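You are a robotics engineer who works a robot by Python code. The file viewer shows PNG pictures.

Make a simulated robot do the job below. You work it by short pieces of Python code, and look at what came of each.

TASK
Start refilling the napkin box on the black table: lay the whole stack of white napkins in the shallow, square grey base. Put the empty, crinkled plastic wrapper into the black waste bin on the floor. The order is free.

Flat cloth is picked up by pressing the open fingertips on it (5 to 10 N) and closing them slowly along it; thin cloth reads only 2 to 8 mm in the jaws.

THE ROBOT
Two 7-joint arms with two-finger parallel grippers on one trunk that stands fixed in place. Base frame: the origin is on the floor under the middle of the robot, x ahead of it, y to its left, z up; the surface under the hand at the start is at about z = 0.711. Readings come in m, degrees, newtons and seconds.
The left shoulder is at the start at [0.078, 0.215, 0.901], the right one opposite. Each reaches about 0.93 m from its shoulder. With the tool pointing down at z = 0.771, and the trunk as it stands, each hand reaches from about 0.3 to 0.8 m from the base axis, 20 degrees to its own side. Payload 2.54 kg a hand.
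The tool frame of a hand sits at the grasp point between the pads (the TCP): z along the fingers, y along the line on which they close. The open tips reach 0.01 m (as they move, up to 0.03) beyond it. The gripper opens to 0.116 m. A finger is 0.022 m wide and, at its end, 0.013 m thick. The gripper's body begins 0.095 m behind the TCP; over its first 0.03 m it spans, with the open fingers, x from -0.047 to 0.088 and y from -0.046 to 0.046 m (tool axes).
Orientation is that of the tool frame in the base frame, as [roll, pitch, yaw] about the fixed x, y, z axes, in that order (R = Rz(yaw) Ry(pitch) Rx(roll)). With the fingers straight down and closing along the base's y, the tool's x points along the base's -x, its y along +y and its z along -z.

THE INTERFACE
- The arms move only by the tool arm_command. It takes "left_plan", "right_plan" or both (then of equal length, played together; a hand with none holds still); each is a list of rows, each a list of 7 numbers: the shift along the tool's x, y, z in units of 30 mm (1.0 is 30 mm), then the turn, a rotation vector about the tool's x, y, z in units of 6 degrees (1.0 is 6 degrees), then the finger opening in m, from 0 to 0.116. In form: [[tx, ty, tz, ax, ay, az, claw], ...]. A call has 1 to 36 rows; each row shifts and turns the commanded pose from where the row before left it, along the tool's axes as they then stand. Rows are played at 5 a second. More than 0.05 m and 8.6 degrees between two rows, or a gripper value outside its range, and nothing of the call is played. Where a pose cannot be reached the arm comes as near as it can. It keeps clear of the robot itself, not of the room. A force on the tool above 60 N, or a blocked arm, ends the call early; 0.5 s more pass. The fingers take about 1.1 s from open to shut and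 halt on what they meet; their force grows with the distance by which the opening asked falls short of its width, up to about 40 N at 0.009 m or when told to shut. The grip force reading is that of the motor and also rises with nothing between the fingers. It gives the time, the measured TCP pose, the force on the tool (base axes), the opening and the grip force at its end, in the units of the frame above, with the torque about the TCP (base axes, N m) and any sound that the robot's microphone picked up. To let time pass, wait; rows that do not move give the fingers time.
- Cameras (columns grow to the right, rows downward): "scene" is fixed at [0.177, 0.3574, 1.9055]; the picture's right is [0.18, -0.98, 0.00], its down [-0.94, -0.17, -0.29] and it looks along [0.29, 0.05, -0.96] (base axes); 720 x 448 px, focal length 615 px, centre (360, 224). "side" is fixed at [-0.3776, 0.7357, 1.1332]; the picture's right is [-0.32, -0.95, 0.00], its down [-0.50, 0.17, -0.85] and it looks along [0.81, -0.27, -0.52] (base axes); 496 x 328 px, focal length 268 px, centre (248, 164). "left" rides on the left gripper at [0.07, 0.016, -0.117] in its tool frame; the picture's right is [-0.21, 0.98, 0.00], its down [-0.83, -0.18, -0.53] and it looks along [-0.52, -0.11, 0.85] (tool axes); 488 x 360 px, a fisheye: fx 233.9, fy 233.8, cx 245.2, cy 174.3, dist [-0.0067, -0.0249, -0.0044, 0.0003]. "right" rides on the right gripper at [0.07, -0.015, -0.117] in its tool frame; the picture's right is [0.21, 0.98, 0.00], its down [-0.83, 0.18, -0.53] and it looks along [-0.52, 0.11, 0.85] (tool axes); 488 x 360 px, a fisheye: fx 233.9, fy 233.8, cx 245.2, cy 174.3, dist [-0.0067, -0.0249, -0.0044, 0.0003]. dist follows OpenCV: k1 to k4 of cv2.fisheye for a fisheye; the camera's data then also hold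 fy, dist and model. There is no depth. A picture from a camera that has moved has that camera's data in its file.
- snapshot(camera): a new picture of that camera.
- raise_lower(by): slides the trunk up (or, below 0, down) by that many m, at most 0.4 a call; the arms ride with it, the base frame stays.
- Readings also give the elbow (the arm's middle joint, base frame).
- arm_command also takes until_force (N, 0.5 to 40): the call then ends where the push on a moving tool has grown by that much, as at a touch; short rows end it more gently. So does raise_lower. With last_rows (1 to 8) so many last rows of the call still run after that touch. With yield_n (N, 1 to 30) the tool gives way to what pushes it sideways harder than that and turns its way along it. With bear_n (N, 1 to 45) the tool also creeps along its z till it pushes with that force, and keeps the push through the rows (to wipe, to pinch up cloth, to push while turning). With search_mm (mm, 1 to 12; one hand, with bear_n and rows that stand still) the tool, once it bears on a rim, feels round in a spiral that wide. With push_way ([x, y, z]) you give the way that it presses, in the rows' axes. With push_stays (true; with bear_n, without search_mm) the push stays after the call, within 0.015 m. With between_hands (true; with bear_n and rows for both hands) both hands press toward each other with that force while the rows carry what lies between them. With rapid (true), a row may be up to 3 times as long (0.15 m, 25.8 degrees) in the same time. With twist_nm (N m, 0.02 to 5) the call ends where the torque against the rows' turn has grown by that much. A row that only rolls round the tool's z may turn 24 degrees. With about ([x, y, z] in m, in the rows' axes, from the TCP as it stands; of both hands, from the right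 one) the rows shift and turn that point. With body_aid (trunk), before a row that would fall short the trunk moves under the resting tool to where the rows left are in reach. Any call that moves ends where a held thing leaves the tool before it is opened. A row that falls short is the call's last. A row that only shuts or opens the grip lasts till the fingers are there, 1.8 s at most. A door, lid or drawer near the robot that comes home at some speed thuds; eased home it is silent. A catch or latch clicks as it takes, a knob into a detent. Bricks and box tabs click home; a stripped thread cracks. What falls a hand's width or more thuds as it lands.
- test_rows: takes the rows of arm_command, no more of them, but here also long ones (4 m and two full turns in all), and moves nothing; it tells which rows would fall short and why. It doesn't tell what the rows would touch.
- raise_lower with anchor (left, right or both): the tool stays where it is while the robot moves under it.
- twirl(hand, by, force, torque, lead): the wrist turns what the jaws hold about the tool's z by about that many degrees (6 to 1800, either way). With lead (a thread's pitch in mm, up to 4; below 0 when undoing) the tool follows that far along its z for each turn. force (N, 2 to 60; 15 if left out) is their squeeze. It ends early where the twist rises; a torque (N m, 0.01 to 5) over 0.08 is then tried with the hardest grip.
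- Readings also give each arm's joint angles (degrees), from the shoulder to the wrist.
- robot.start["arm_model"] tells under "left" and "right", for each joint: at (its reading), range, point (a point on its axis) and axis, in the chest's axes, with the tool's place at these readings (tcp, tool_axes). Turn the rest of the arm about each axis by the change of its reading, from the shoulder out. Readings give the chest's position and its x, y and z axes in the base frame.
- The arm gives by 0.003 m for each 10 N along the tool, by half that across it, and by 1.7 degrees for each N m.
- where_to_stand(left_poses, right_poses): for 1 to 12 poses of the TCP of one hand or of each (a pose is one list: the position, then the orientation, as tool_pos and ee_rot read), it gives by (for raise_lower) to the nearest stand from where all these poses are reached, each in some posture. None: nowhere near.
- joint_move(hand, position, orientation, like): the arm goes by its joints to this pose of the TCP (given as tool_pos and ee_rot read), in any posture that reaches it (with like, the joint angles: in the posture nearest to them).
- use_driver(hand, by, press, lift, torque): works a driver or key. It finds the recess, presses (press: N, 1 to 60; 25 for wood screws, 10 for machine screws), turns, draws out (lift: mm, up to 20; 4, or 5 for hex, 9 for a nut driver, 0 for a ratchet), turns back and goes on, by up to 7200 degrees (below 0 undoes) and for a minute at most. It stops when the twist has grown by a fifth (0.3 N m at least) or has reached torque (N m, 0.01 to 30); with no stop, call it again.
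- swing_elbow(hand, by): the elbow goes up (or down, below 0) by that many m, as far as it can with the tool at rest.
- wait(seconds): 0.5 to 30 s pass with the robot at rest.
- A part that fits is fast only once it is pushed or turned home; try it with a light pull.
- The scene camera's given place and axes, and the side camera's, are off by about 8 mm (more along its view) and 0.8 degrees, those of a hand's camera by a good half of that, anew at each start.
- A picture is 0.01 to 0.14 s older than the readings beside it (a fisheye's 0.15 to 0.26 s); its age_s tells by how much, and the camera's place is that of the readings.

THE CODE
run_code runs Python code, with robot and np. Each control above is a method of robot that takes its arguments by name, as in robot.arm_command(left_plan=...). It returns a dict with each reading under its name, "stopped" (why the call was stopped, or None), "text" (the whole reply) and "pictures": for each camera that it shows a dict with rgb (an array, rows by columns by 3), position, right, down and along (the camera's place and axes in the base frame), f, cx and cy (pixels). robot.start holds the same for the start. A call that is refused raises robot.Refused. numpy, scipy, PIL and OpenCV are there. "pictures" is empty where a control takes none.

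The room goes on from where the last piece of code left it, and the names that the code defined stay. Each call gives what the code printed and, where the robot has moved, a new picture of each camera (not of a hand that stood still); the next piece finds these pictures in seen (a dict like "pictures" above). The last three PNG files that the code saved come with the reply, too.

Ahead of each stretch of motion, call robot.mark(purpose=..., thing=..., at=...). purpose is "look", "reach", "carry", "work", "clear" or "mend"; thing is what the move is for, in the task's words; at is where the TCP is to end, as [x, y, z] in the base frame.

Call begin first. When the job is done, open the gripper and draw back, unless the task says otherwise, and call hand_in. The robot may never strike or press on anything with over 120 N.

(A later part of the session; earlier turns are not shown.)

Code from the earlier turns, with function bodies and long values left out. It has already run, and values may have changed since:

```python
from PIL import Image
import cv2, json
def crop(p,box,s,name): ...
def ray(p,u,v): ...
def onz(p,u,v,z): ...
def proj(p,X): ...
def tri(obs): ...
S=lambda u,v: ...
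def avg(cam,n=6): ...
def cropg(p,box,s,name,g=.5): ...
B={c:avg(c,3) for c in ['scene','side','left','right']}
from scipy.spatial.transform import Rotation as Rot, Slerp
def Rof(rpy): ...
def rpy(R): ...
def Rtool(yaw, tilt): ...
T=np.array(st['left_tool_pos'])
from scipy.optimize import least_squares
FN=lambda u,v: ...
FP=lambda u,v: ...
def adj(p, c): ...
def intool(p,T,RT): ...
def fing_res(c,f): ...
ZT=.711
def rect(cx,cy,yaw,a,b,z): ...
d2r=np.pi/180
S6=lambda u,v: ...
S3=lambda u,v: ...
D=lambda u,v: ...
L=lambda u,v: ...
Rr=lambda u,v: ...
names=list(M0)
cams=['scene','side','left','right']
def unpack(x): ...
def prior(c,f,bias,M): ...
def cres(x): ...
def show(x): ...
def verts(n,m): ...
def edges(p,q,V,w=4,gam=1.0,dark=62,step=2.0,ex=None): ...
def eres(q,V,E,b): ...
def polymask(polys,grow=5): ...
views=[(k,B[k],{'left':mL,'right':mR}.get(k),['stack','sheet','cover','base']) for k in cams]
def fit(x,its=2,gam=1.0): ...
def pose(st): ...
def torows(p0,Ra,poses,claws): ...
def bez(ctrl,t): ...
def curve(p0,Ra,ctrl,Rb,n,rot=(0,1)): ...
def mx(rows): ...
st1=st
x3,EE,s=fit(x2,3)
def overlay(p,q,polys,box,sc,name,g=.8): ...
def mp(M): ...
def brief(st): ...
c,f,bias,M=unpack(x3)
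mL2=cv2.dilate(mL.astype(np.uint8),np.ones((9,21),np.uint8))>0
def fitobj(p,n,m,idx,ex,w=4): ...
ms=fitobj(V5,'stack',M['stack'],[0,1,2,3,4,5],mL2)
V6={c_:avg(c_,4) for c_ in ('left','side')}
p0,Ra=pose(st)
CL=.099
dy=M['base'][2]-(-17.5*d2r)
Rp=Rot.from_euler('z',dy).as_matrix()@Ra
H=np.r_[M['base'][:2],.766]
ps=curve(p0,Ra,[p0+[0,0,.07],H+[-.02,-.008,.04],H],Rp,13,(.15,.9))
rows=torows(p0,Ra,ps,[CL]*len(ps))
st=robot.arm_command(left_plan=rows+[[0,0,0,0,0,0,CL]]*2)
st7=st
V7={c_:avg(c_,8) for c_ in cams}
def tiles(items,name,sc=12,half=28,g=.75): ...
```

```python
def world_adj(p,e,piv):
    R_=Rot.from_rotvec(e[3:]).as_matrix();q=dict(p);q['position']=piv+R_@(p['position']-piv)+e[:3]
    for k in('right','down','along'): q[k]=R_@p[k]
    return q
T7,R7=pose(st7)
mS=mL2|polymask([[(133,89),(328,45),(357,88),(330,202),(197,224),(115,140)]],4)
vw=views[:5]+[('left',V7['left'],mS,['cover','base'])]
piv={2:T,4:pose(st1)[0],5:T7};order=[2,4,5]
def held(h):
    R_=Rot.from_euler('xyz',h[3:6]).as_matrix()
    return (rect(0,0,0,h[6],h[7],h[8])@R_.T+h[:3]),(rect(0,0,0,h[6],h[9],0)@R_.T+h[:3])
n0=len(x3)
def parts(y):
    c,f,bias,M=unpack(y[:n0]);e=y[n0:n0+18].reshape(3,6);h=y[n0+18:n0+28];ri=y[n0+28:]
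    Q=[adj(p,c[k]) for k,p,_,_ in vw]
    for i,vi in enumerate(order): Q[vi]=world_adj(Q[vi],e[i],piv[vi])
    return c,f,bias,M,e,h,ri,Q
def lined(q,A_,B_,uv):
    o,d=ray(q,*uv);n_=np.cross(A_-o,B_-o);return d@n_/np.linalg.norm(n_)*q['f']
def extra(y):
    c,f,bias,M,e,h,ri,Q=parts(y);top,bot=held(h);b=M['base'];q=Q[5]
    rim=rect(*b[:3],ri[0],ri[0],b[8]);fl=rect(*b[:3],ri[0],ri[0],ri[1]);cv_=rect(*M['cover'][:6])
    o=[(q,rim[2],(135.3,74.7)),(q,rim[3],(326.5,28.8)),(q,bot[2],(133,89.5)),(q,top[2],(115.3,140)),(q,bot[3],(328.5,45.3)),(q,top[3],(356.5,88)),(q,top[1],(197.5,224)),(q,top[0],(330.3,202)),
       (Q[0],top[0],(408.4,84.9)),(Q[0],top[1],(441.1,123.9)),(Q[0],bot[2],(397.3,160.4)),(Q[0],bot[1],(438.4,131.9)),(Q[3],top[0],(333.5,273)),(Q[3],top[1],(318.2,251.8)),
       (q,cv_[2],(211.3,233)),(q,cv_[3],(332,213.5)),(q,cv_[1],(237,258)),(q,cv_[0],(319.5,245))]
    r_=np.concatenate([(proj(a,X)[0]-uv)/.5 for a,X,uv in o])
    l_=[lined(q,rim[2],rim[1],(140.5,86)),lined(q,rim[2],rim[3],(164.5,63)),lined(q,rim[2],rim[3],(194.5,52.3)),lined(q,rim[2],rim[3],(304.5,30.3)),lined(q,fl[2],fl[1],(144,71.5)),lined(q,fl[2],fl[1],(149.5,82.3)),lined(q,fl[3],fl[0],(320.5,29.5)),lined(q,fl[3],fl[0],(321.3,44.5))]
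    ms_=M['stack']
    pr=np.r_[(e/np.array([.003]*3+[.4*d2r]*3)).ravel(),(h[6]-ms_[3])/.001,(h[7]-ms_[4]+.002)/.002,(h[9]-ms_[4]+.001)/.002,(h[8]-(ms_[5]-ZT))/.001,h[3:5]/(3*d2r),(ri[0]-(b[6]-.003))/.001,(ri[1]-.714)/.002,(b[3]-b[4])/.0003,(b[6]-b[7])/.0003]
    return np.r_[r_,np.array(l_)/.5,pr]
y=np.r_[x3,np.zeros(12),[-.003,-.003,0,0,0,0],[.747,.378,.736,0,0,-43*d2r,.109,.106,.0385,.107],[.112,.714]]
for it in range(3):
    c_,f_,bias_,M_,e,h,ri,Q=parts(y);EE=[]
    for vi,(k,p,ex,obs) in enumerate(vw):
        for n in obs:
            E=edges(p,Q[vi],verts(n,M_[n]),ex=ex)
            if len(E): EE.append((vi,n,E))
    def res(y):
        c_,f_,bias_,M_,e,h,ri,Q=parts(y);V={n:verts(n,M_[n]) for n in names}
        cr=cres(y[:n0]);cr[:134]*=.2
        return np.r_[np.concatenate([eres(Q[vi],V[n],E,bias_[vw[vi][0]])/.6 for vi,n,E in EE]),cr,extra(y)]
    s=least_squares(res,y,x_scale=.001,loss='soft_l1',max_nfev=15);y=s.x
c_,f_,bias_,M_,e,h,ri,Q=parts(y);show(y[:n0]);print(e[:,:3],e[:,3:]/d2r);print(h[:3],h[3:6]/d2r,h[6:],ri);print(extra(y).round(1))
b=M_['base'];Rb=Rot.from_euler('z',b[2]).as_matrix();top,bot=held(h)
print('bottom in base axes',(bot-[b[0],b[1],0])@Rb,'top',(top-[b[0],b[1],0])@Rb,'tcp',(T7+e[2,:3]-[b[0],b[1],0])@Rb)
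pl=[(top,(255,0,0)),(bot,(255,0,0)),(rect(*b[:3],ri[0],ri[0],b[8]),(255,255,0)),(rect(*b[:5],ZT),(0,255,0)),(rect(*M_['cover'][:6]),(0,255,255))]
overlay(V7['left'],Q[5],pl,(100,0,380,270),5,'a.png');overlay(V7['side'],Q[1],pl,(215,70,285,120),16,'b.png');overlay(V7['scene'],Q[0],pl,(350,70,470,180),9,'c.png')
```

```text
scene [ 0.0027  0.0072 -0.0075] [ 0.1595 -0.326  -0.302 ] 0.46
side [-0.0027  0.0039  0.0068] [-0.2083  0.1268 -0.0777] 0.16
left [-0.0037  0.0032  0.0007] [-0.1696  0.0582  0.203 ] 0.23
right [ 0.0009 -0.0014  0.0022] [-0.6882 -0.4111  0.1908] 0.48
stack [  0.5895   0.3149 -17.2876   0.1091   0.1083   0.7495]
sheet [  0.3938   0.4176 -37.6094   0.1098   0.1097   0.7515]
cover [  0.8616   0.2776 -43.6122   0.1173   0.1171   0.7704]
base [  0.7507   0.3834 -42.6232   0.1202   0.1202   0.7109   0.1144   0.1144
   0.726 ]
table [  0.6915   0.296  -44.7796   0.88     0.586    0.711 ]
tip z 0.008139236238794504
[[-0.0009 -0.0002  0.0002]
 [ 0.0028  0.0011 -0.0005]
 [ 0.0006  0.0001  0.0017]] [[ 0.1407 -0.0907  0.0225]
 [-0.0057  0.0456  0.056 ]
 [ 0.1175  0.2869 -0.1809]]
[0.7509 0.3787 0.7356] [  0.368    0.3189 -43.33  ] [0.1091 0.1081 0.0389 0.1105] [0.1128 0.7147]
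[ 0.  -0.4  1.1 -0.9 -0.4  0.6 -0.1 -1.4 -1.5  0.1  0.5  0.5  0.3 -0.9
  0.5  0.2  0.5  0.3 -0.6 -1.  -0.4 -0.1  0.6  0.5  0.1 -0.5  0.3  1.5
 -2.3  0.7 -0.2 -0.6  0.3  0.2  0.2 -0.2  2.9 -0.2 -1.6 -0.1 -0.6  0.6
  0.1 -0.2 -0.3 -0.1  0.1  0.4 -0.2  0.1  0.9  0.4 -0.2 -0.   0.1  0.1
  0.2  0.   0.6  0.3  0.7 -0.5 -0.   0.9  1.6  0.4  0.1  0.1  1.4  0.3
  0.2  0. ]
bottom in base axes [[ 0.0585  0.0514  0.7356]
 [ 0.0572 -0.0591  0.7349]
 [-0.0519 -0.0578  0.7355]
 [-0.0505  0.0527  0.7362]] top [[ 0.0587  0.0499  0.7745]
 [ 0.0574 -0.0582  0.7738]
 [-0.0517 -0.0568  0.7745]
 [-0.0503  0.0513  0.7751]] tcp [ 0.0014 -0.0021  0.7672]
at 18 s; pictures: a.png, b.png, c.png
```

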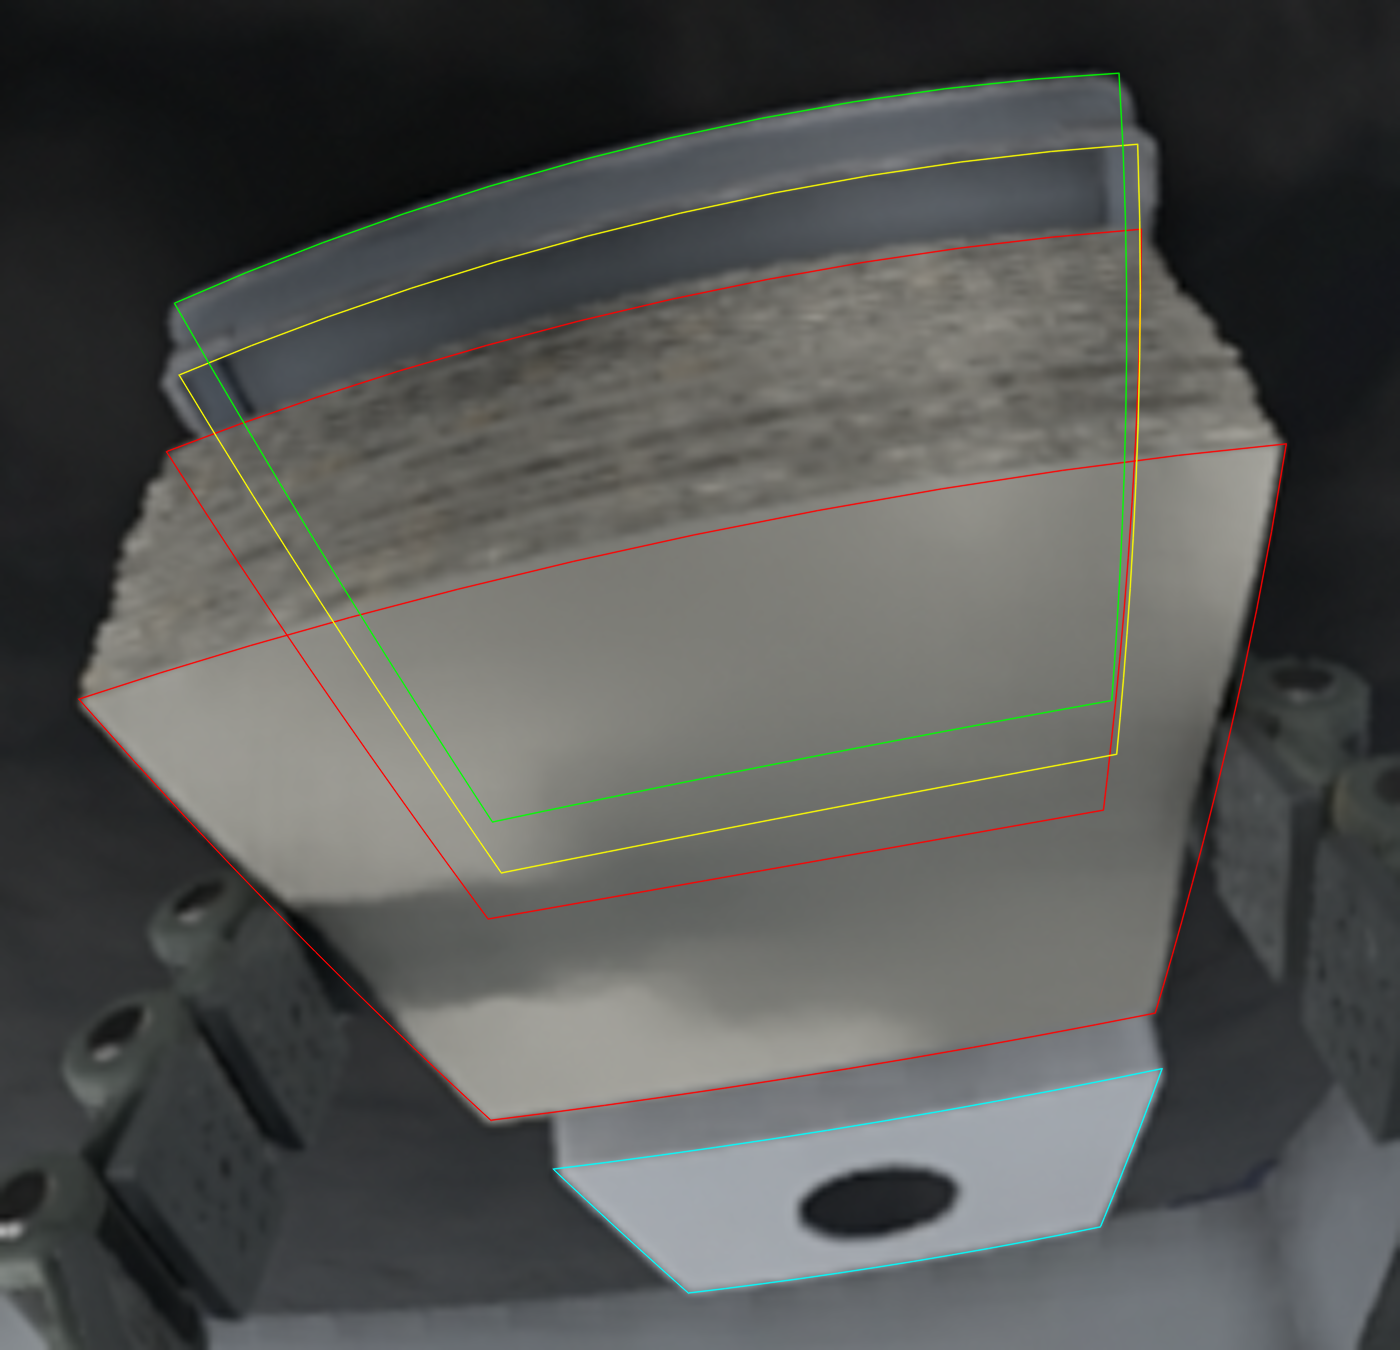

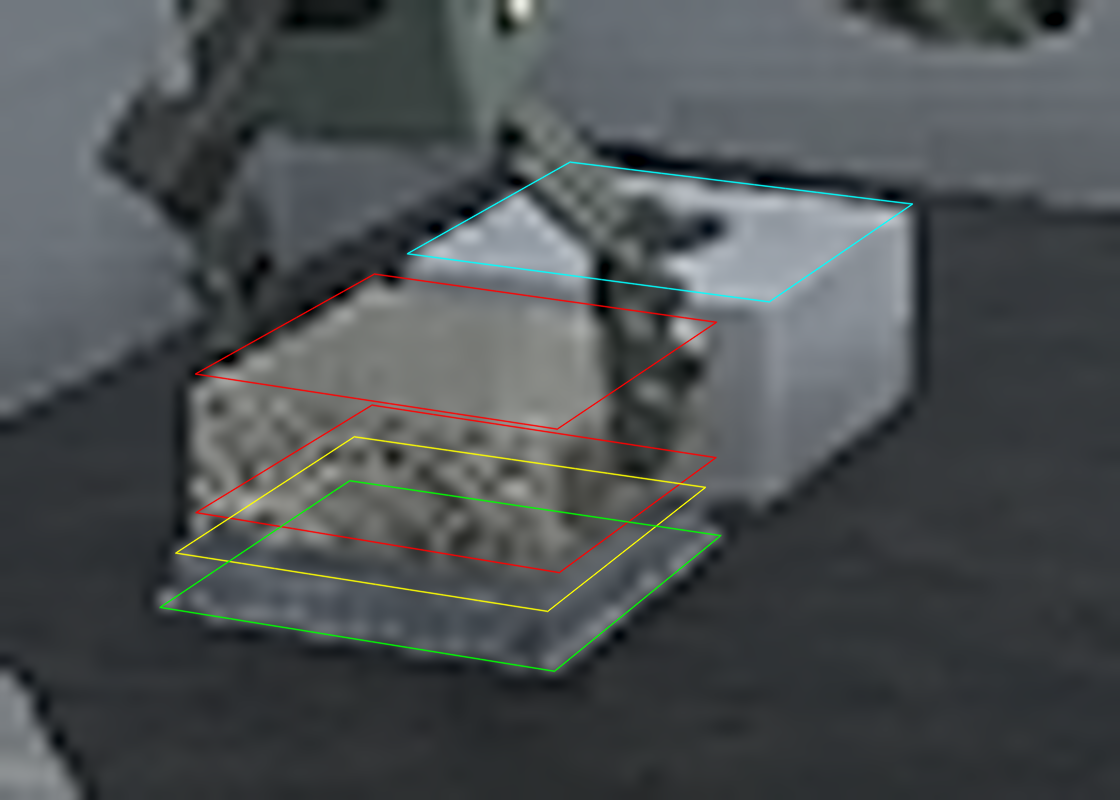

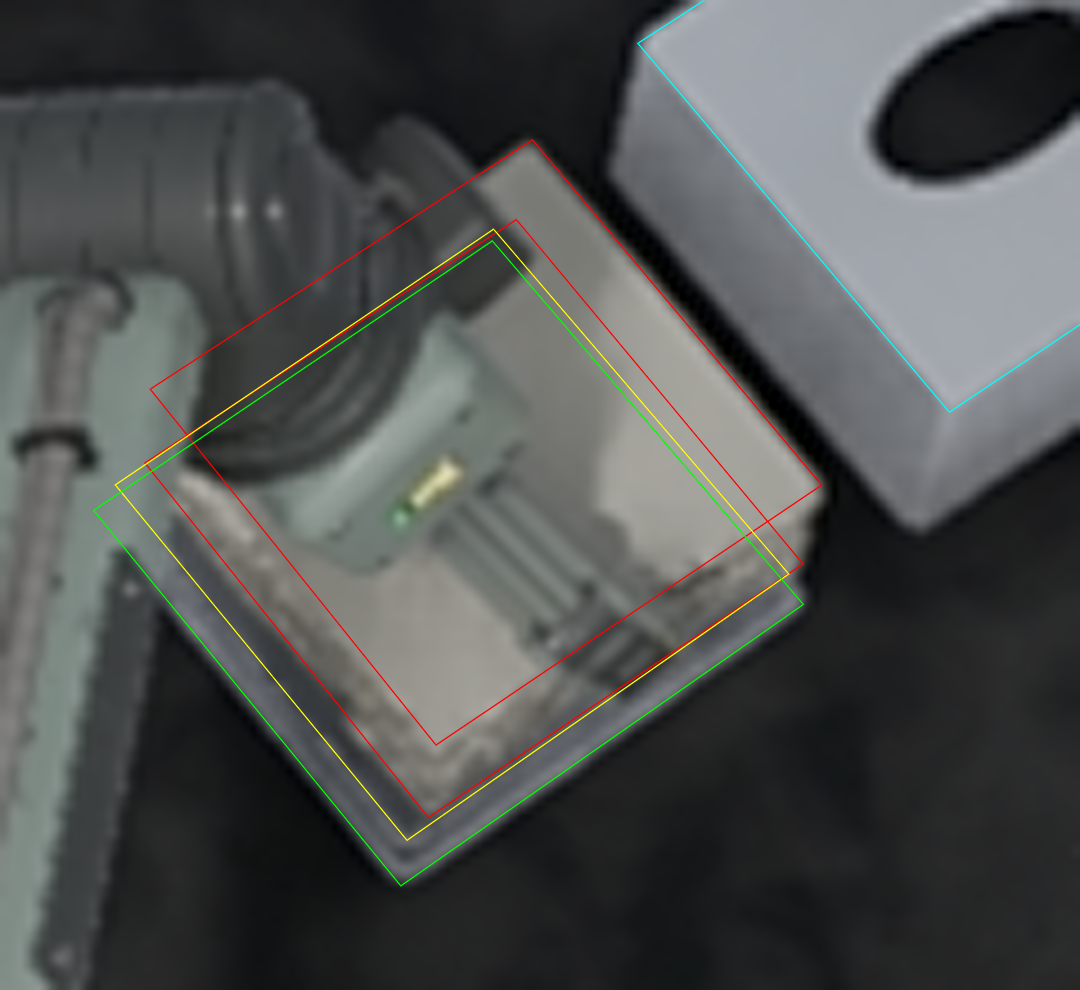

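```python
yfit=y.copy()
p0,Ra=pose(st)
dz=Rot.from_euler('z',b[2]-h[5]).as_matrix()
hin=R7.T@(h[:3]-(T7+e[2,:3]))          # stack bottom centre in the tool
Rp=dz@R7
Tgt=np.r_[b[:2],.7285]-Rp@hin-e[2,:3];print(Tgt,Tgt-p0)
ps=curve(p0,Ra,[Tgt+[0,0,.004],Tgt],Rp,3);rows=torows(p0,Ra,ps,[CL]*3)+[[0,0,0,0,0,0,CL]]*2
st=robot.arm_command(left_plan=rows);brief(st)
def stackoff(st):
    p,R_=pose(st);X=(np.r_[bot]-(T7+e[2,:3]))@R7@R_.T+p+e[2,:3]
    return (X-[b[0],b[1],0])@Rb
print(stackoff(st),stackoff(st).mean(0))
def look(st):
    V={k:avg(k,5) for k in ('left','scene','side')};p,R_=pose(st)
    mv=lambda X:(X-(T7+e[2,:3]))@R7@R_.T+p+e[2,:3]
    q=world_adj(adj(V['left'],c_['left']),e[2],p)
    pl2=[(mv(top),(255,0,0)),(mv(bot),(255,0,0))]+pl[2:]
    overlay(V['left'],q,pl2,(100,0,380,270),5,'a.png');cropg(V['left'],(100,5,370,135),6,'b.png',.65);overlay(V['scene'],Q[0],pl2,(350,70,470,180),9,'c.png')
    return V,q
V8,q8=look(st)
```

```text
[0.7494 0.3853 0.7584] [-0.0003  0.0046 -0.0071]
{'stopped': None, 'time_s': 18.8, 'left_tool_pos': [0.75, 0.3856, 0.7572], 'left_ee_rot': [-179.7, 24.9, 137.5], 'left_contact_force': [0.0, 0.6, -1.2], 'left_moment': [-0.02, 0.06, 0.04], 'left_width': 0.1002, 'left_finger_force': 7.6} []
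[[ 0.0549  0.0556  0.7272]
 [ 0.0545 -0.0549  0.7266]
 [-0.0546 -0.0544  0.7274]
 [-0.0541  0.056   0.7279]] [0.0002 0.0006 0.7273]
at 19 s; pictures: scene, left, side, a.png, b.png, c.png
```

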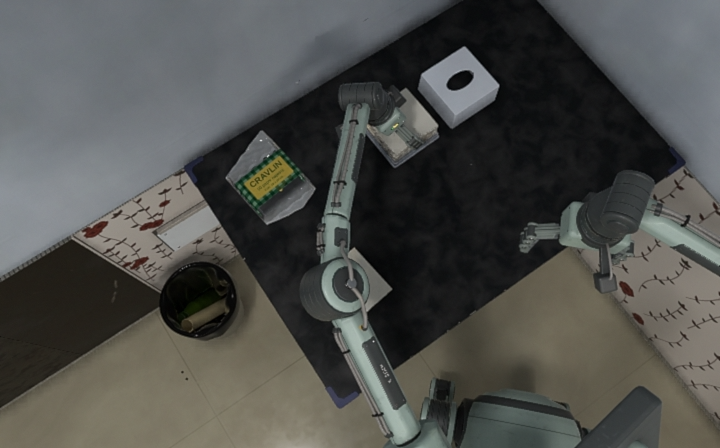

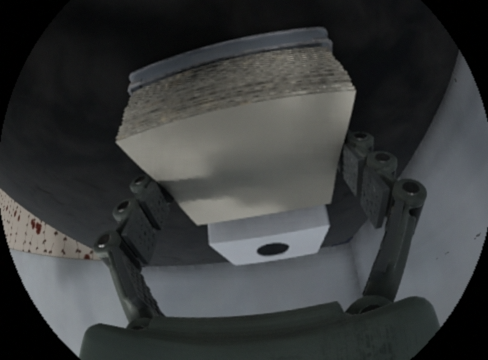

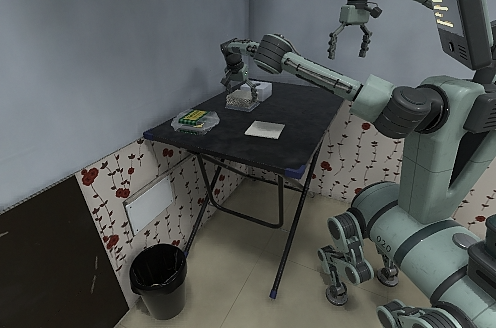

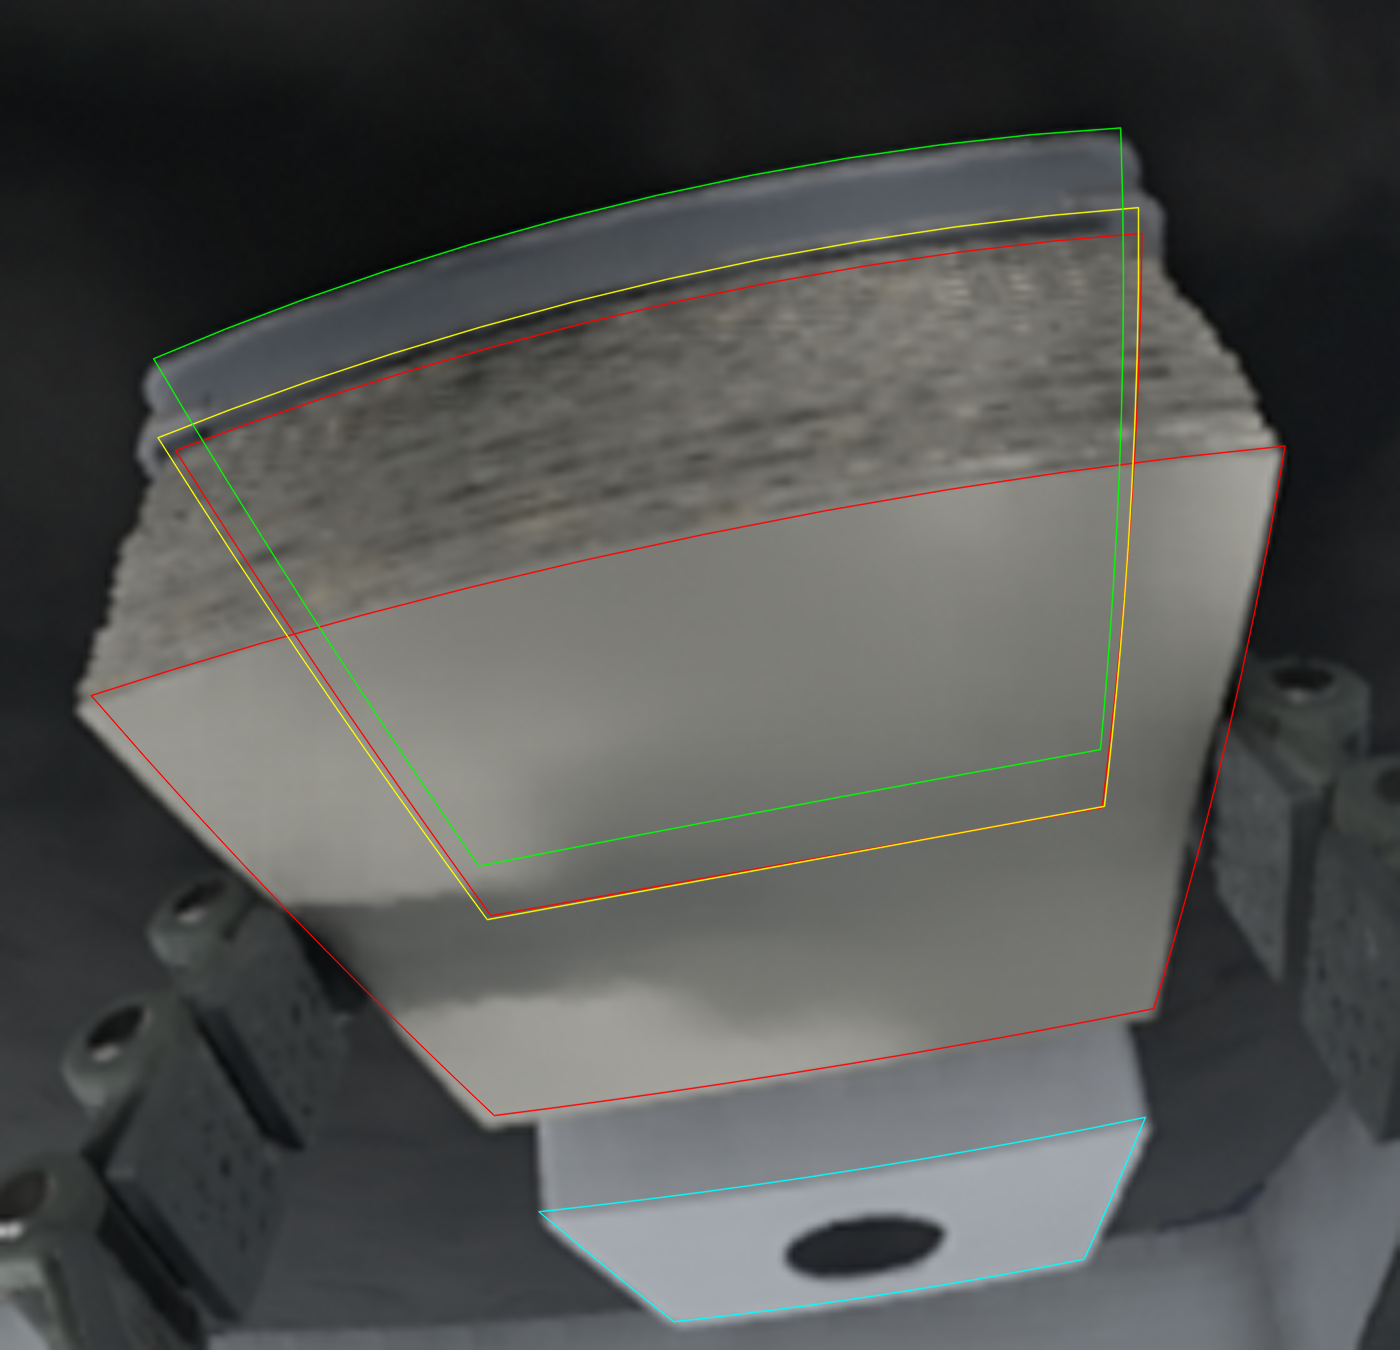

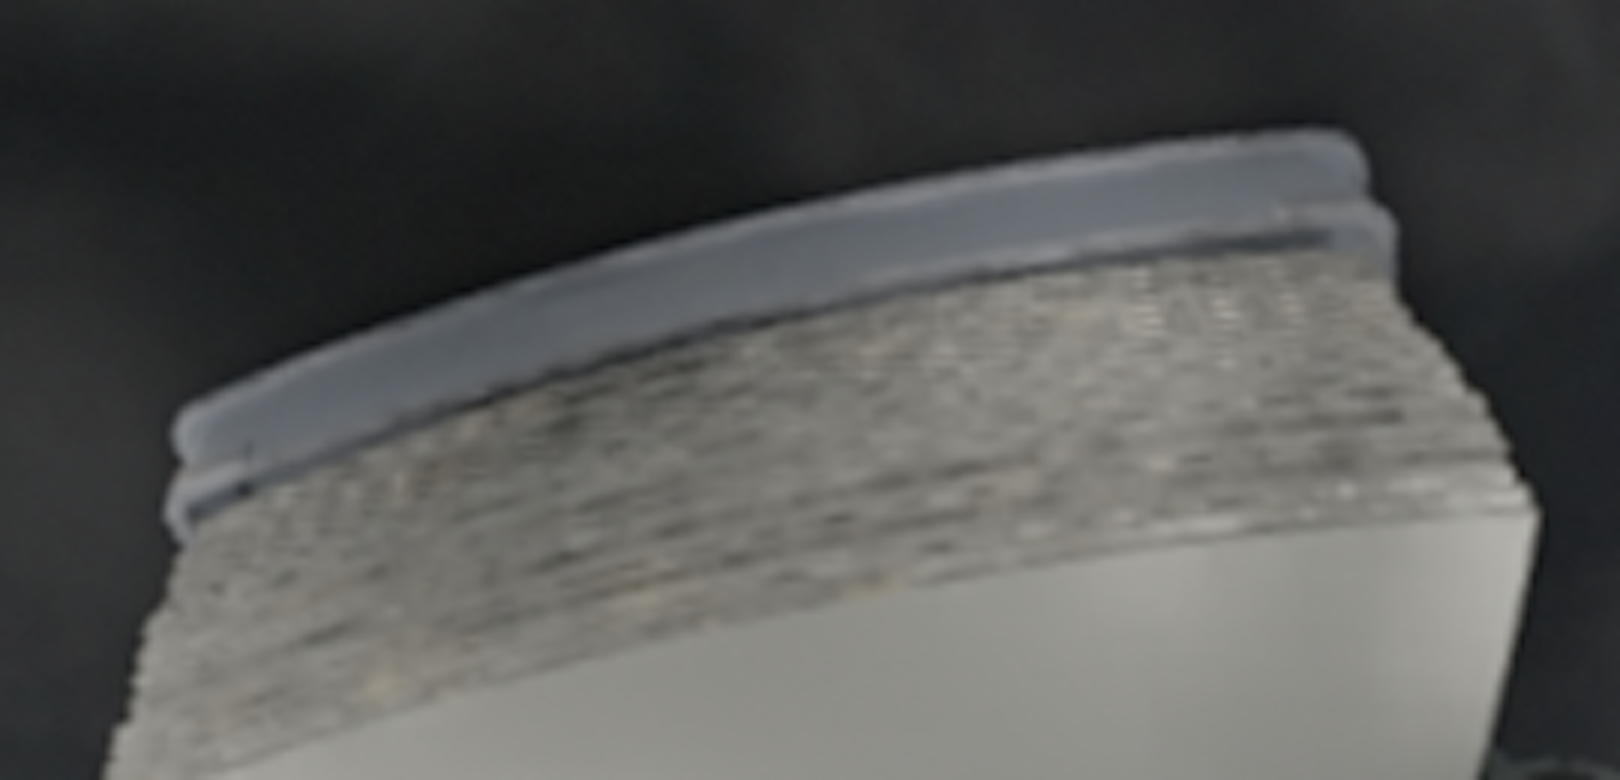

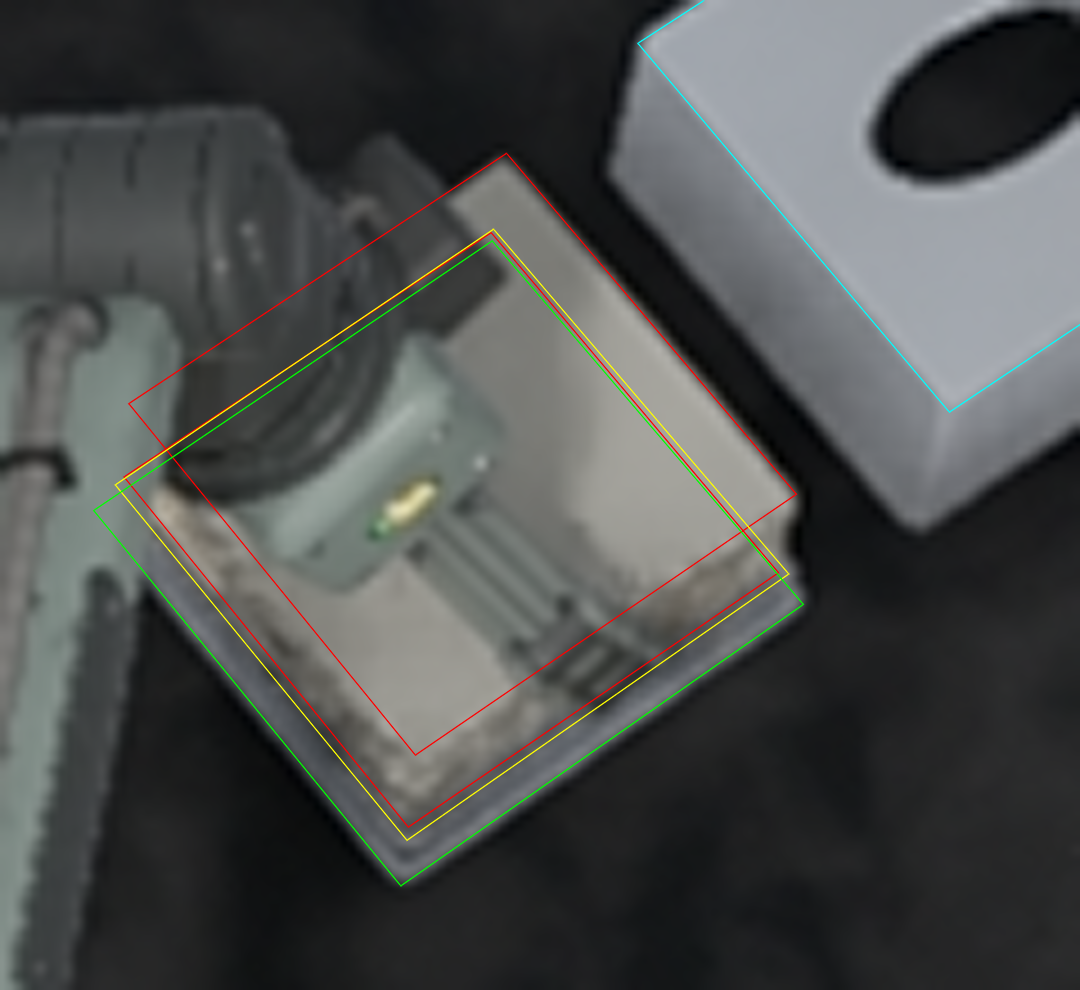

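```python
p0,Ra=pose(st)
Tgt=p0+[-.0003,0,-.0125]
ps=curve(p0,Ra,[Tgt],Ra,6);rows=torows(p0,Ra,ps,[CL]*6)+[[0,0,0,0,0,0,CL]]*2
st=robot.arm_command(left_plan=rows,until_force=3);brief(st);print(st.get('left_mean force'))
print(stackoff(st),stackoff(st).mean(0))
V9,q9=look(st)
```

```text
{'stopped': None, 'time_s': 20.6, 'left_tool_pos': [0.748, 0.3846, 0.7466], 'left_ee_rot': [-179.8, 24.8, 137.5], 'left_contact_force': [0.0, -0.2, 0.0], 'left_moment': [0.03, -0.03, -0.03], 'left_width': 0.1002, 'left_finger_force': 8.2} []
[0.06, -0.29, 0.15]
[[ 0.0541  0.0536  0.7165]
 [ 0.0537 -0.0569  0.7158]
 [-0.0554 -0.0565  0.7168]
 [-0.055   0.054   0.7175]] [-0.0007 -0.0015  0.7167]
at 21 s; pictures: scene, left, side, a.png, b.png, c.png
```

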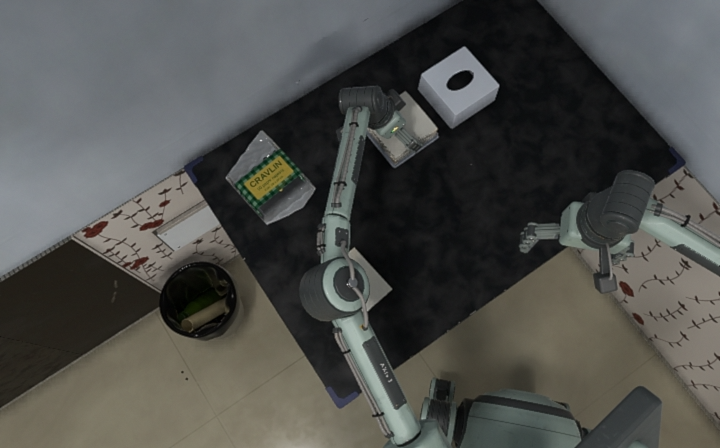

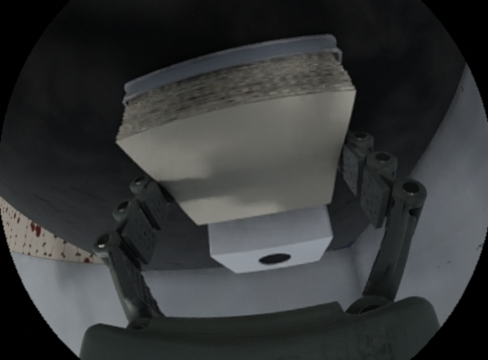

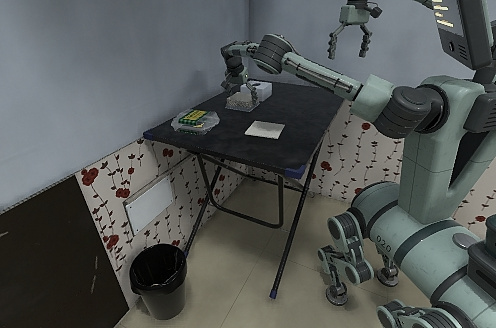

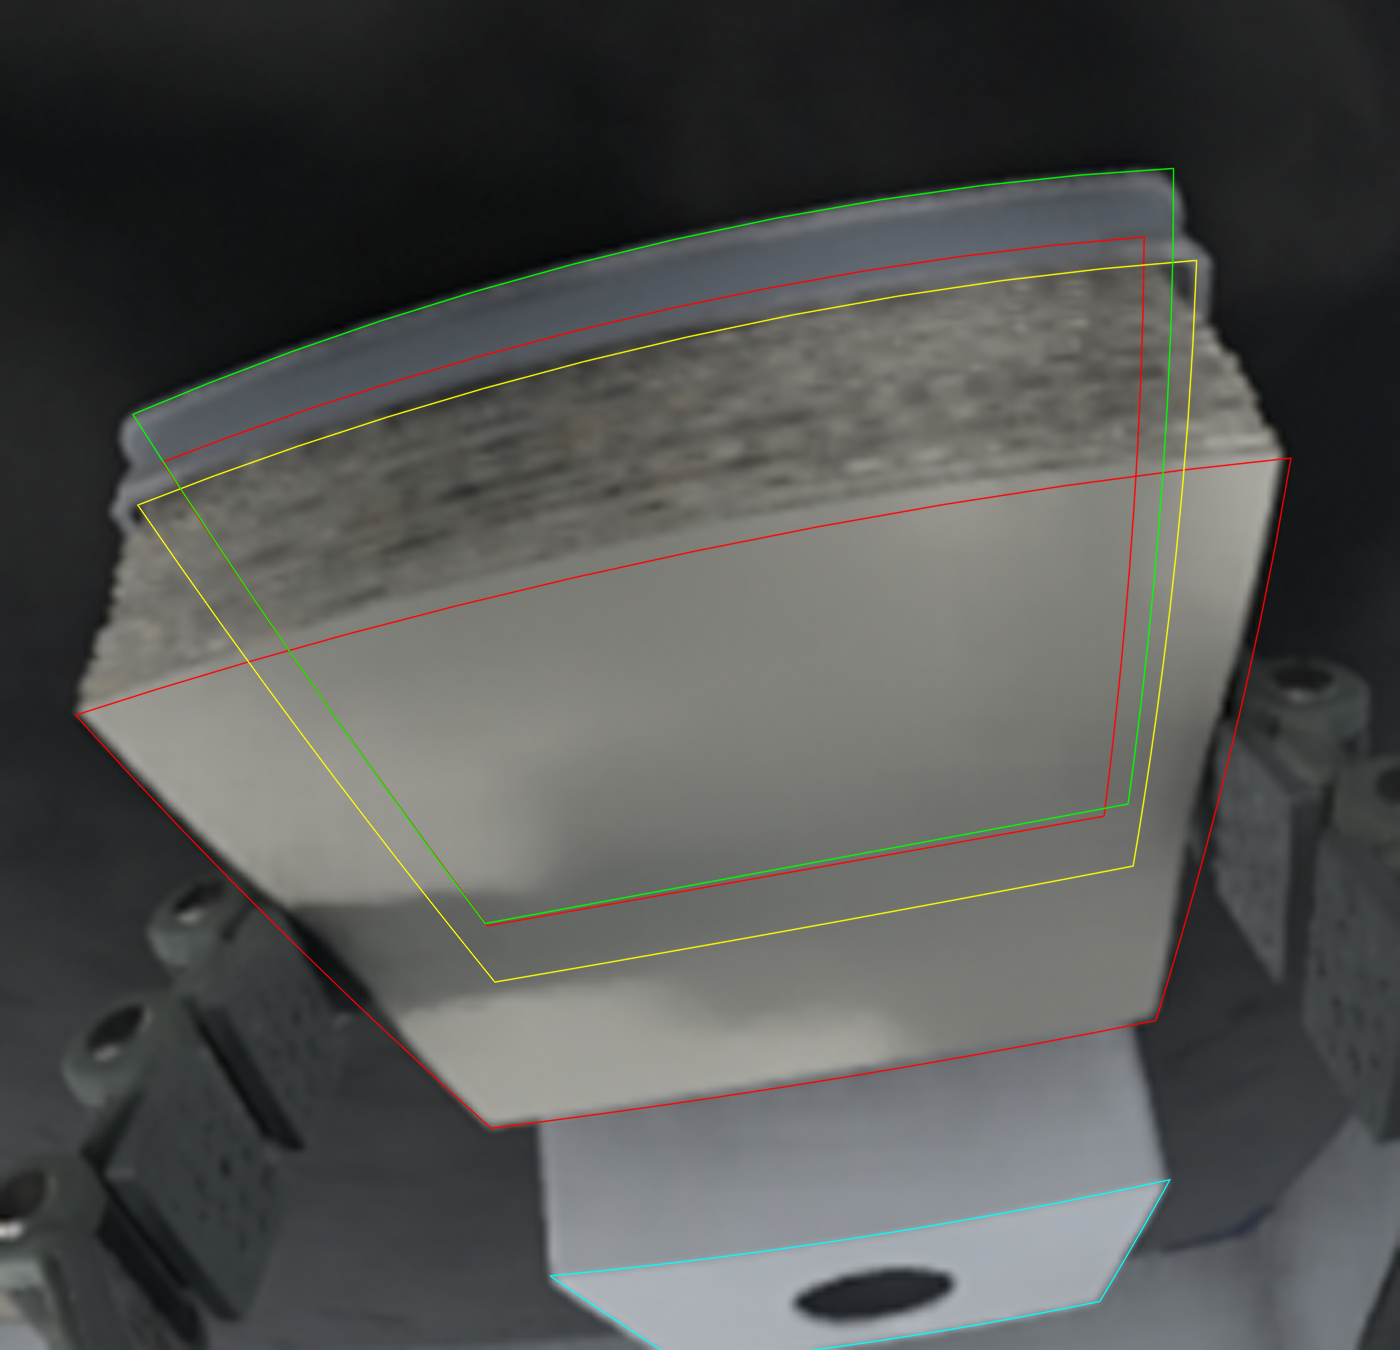

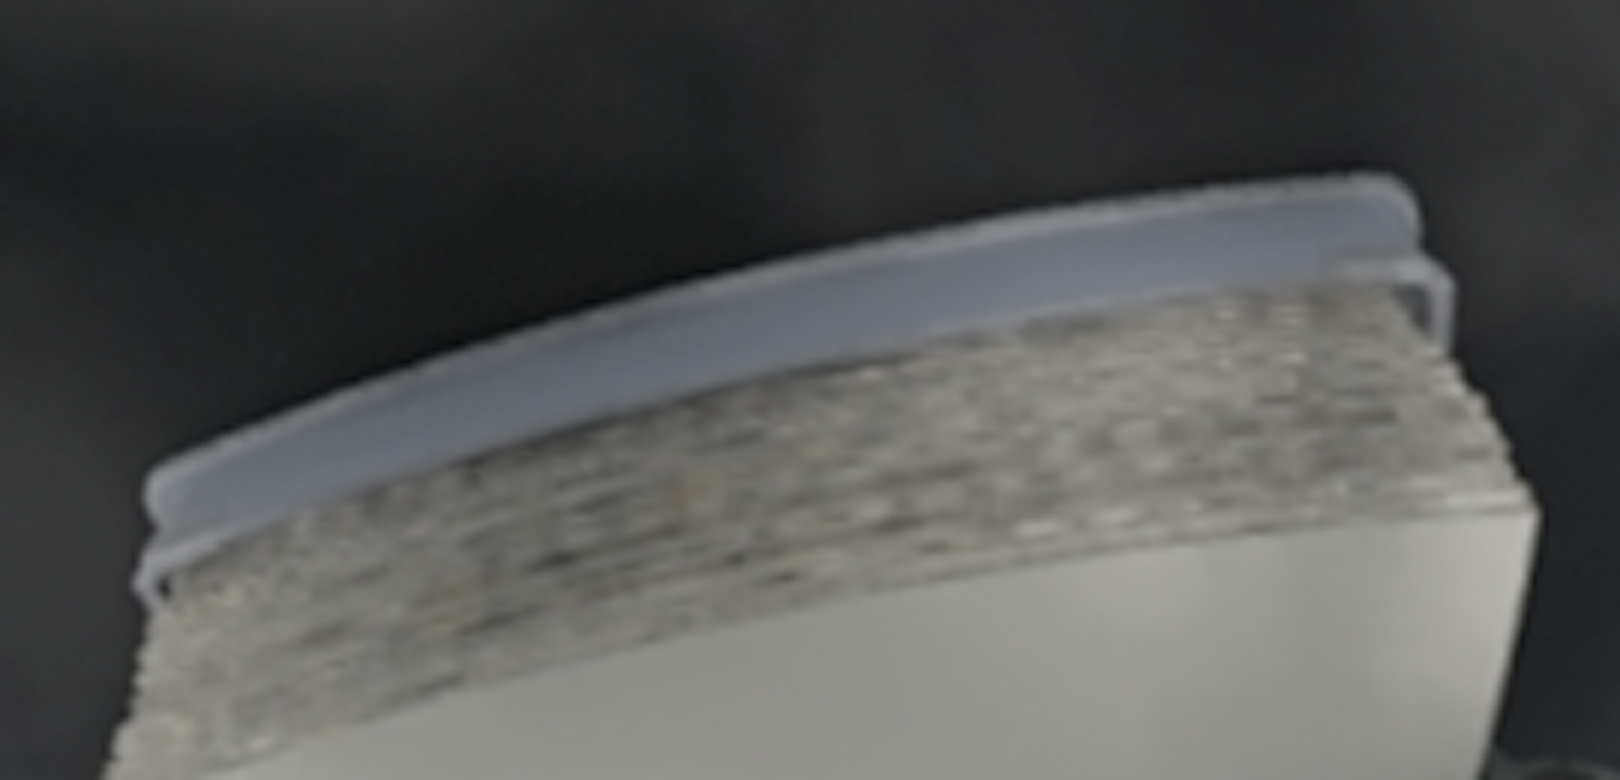

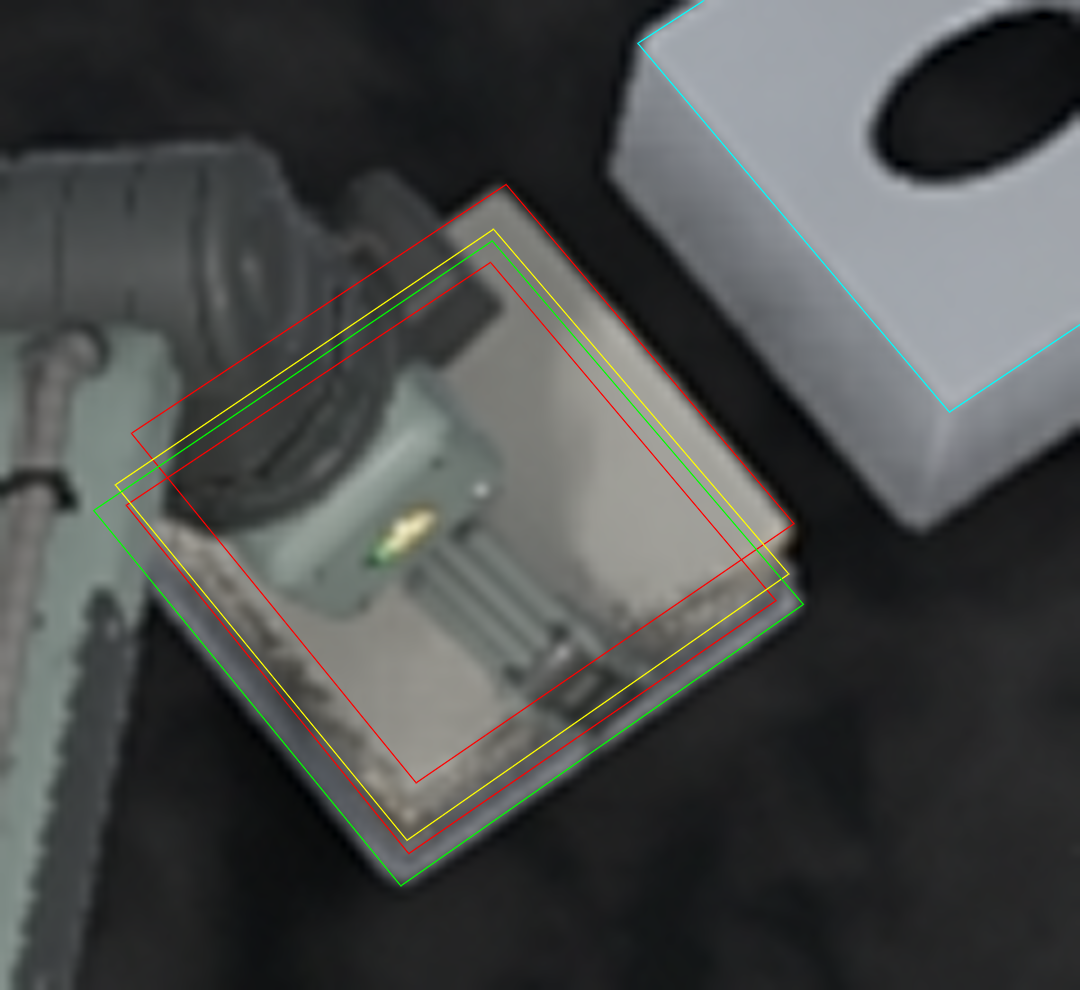

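```python
W={k:avg(k,8) for k in('scene','side','right')}
cropg(W['side'],(160,98,230,144),18,'a.png',.7)
cropg(B['left'],(285,110,385,215),11,'b.png',.7)
cropg(B['right'],(405,155,475,240),14,'c.png',.7)
```

```text
at 21 s; pictures: a.png, b.png, c.png
```

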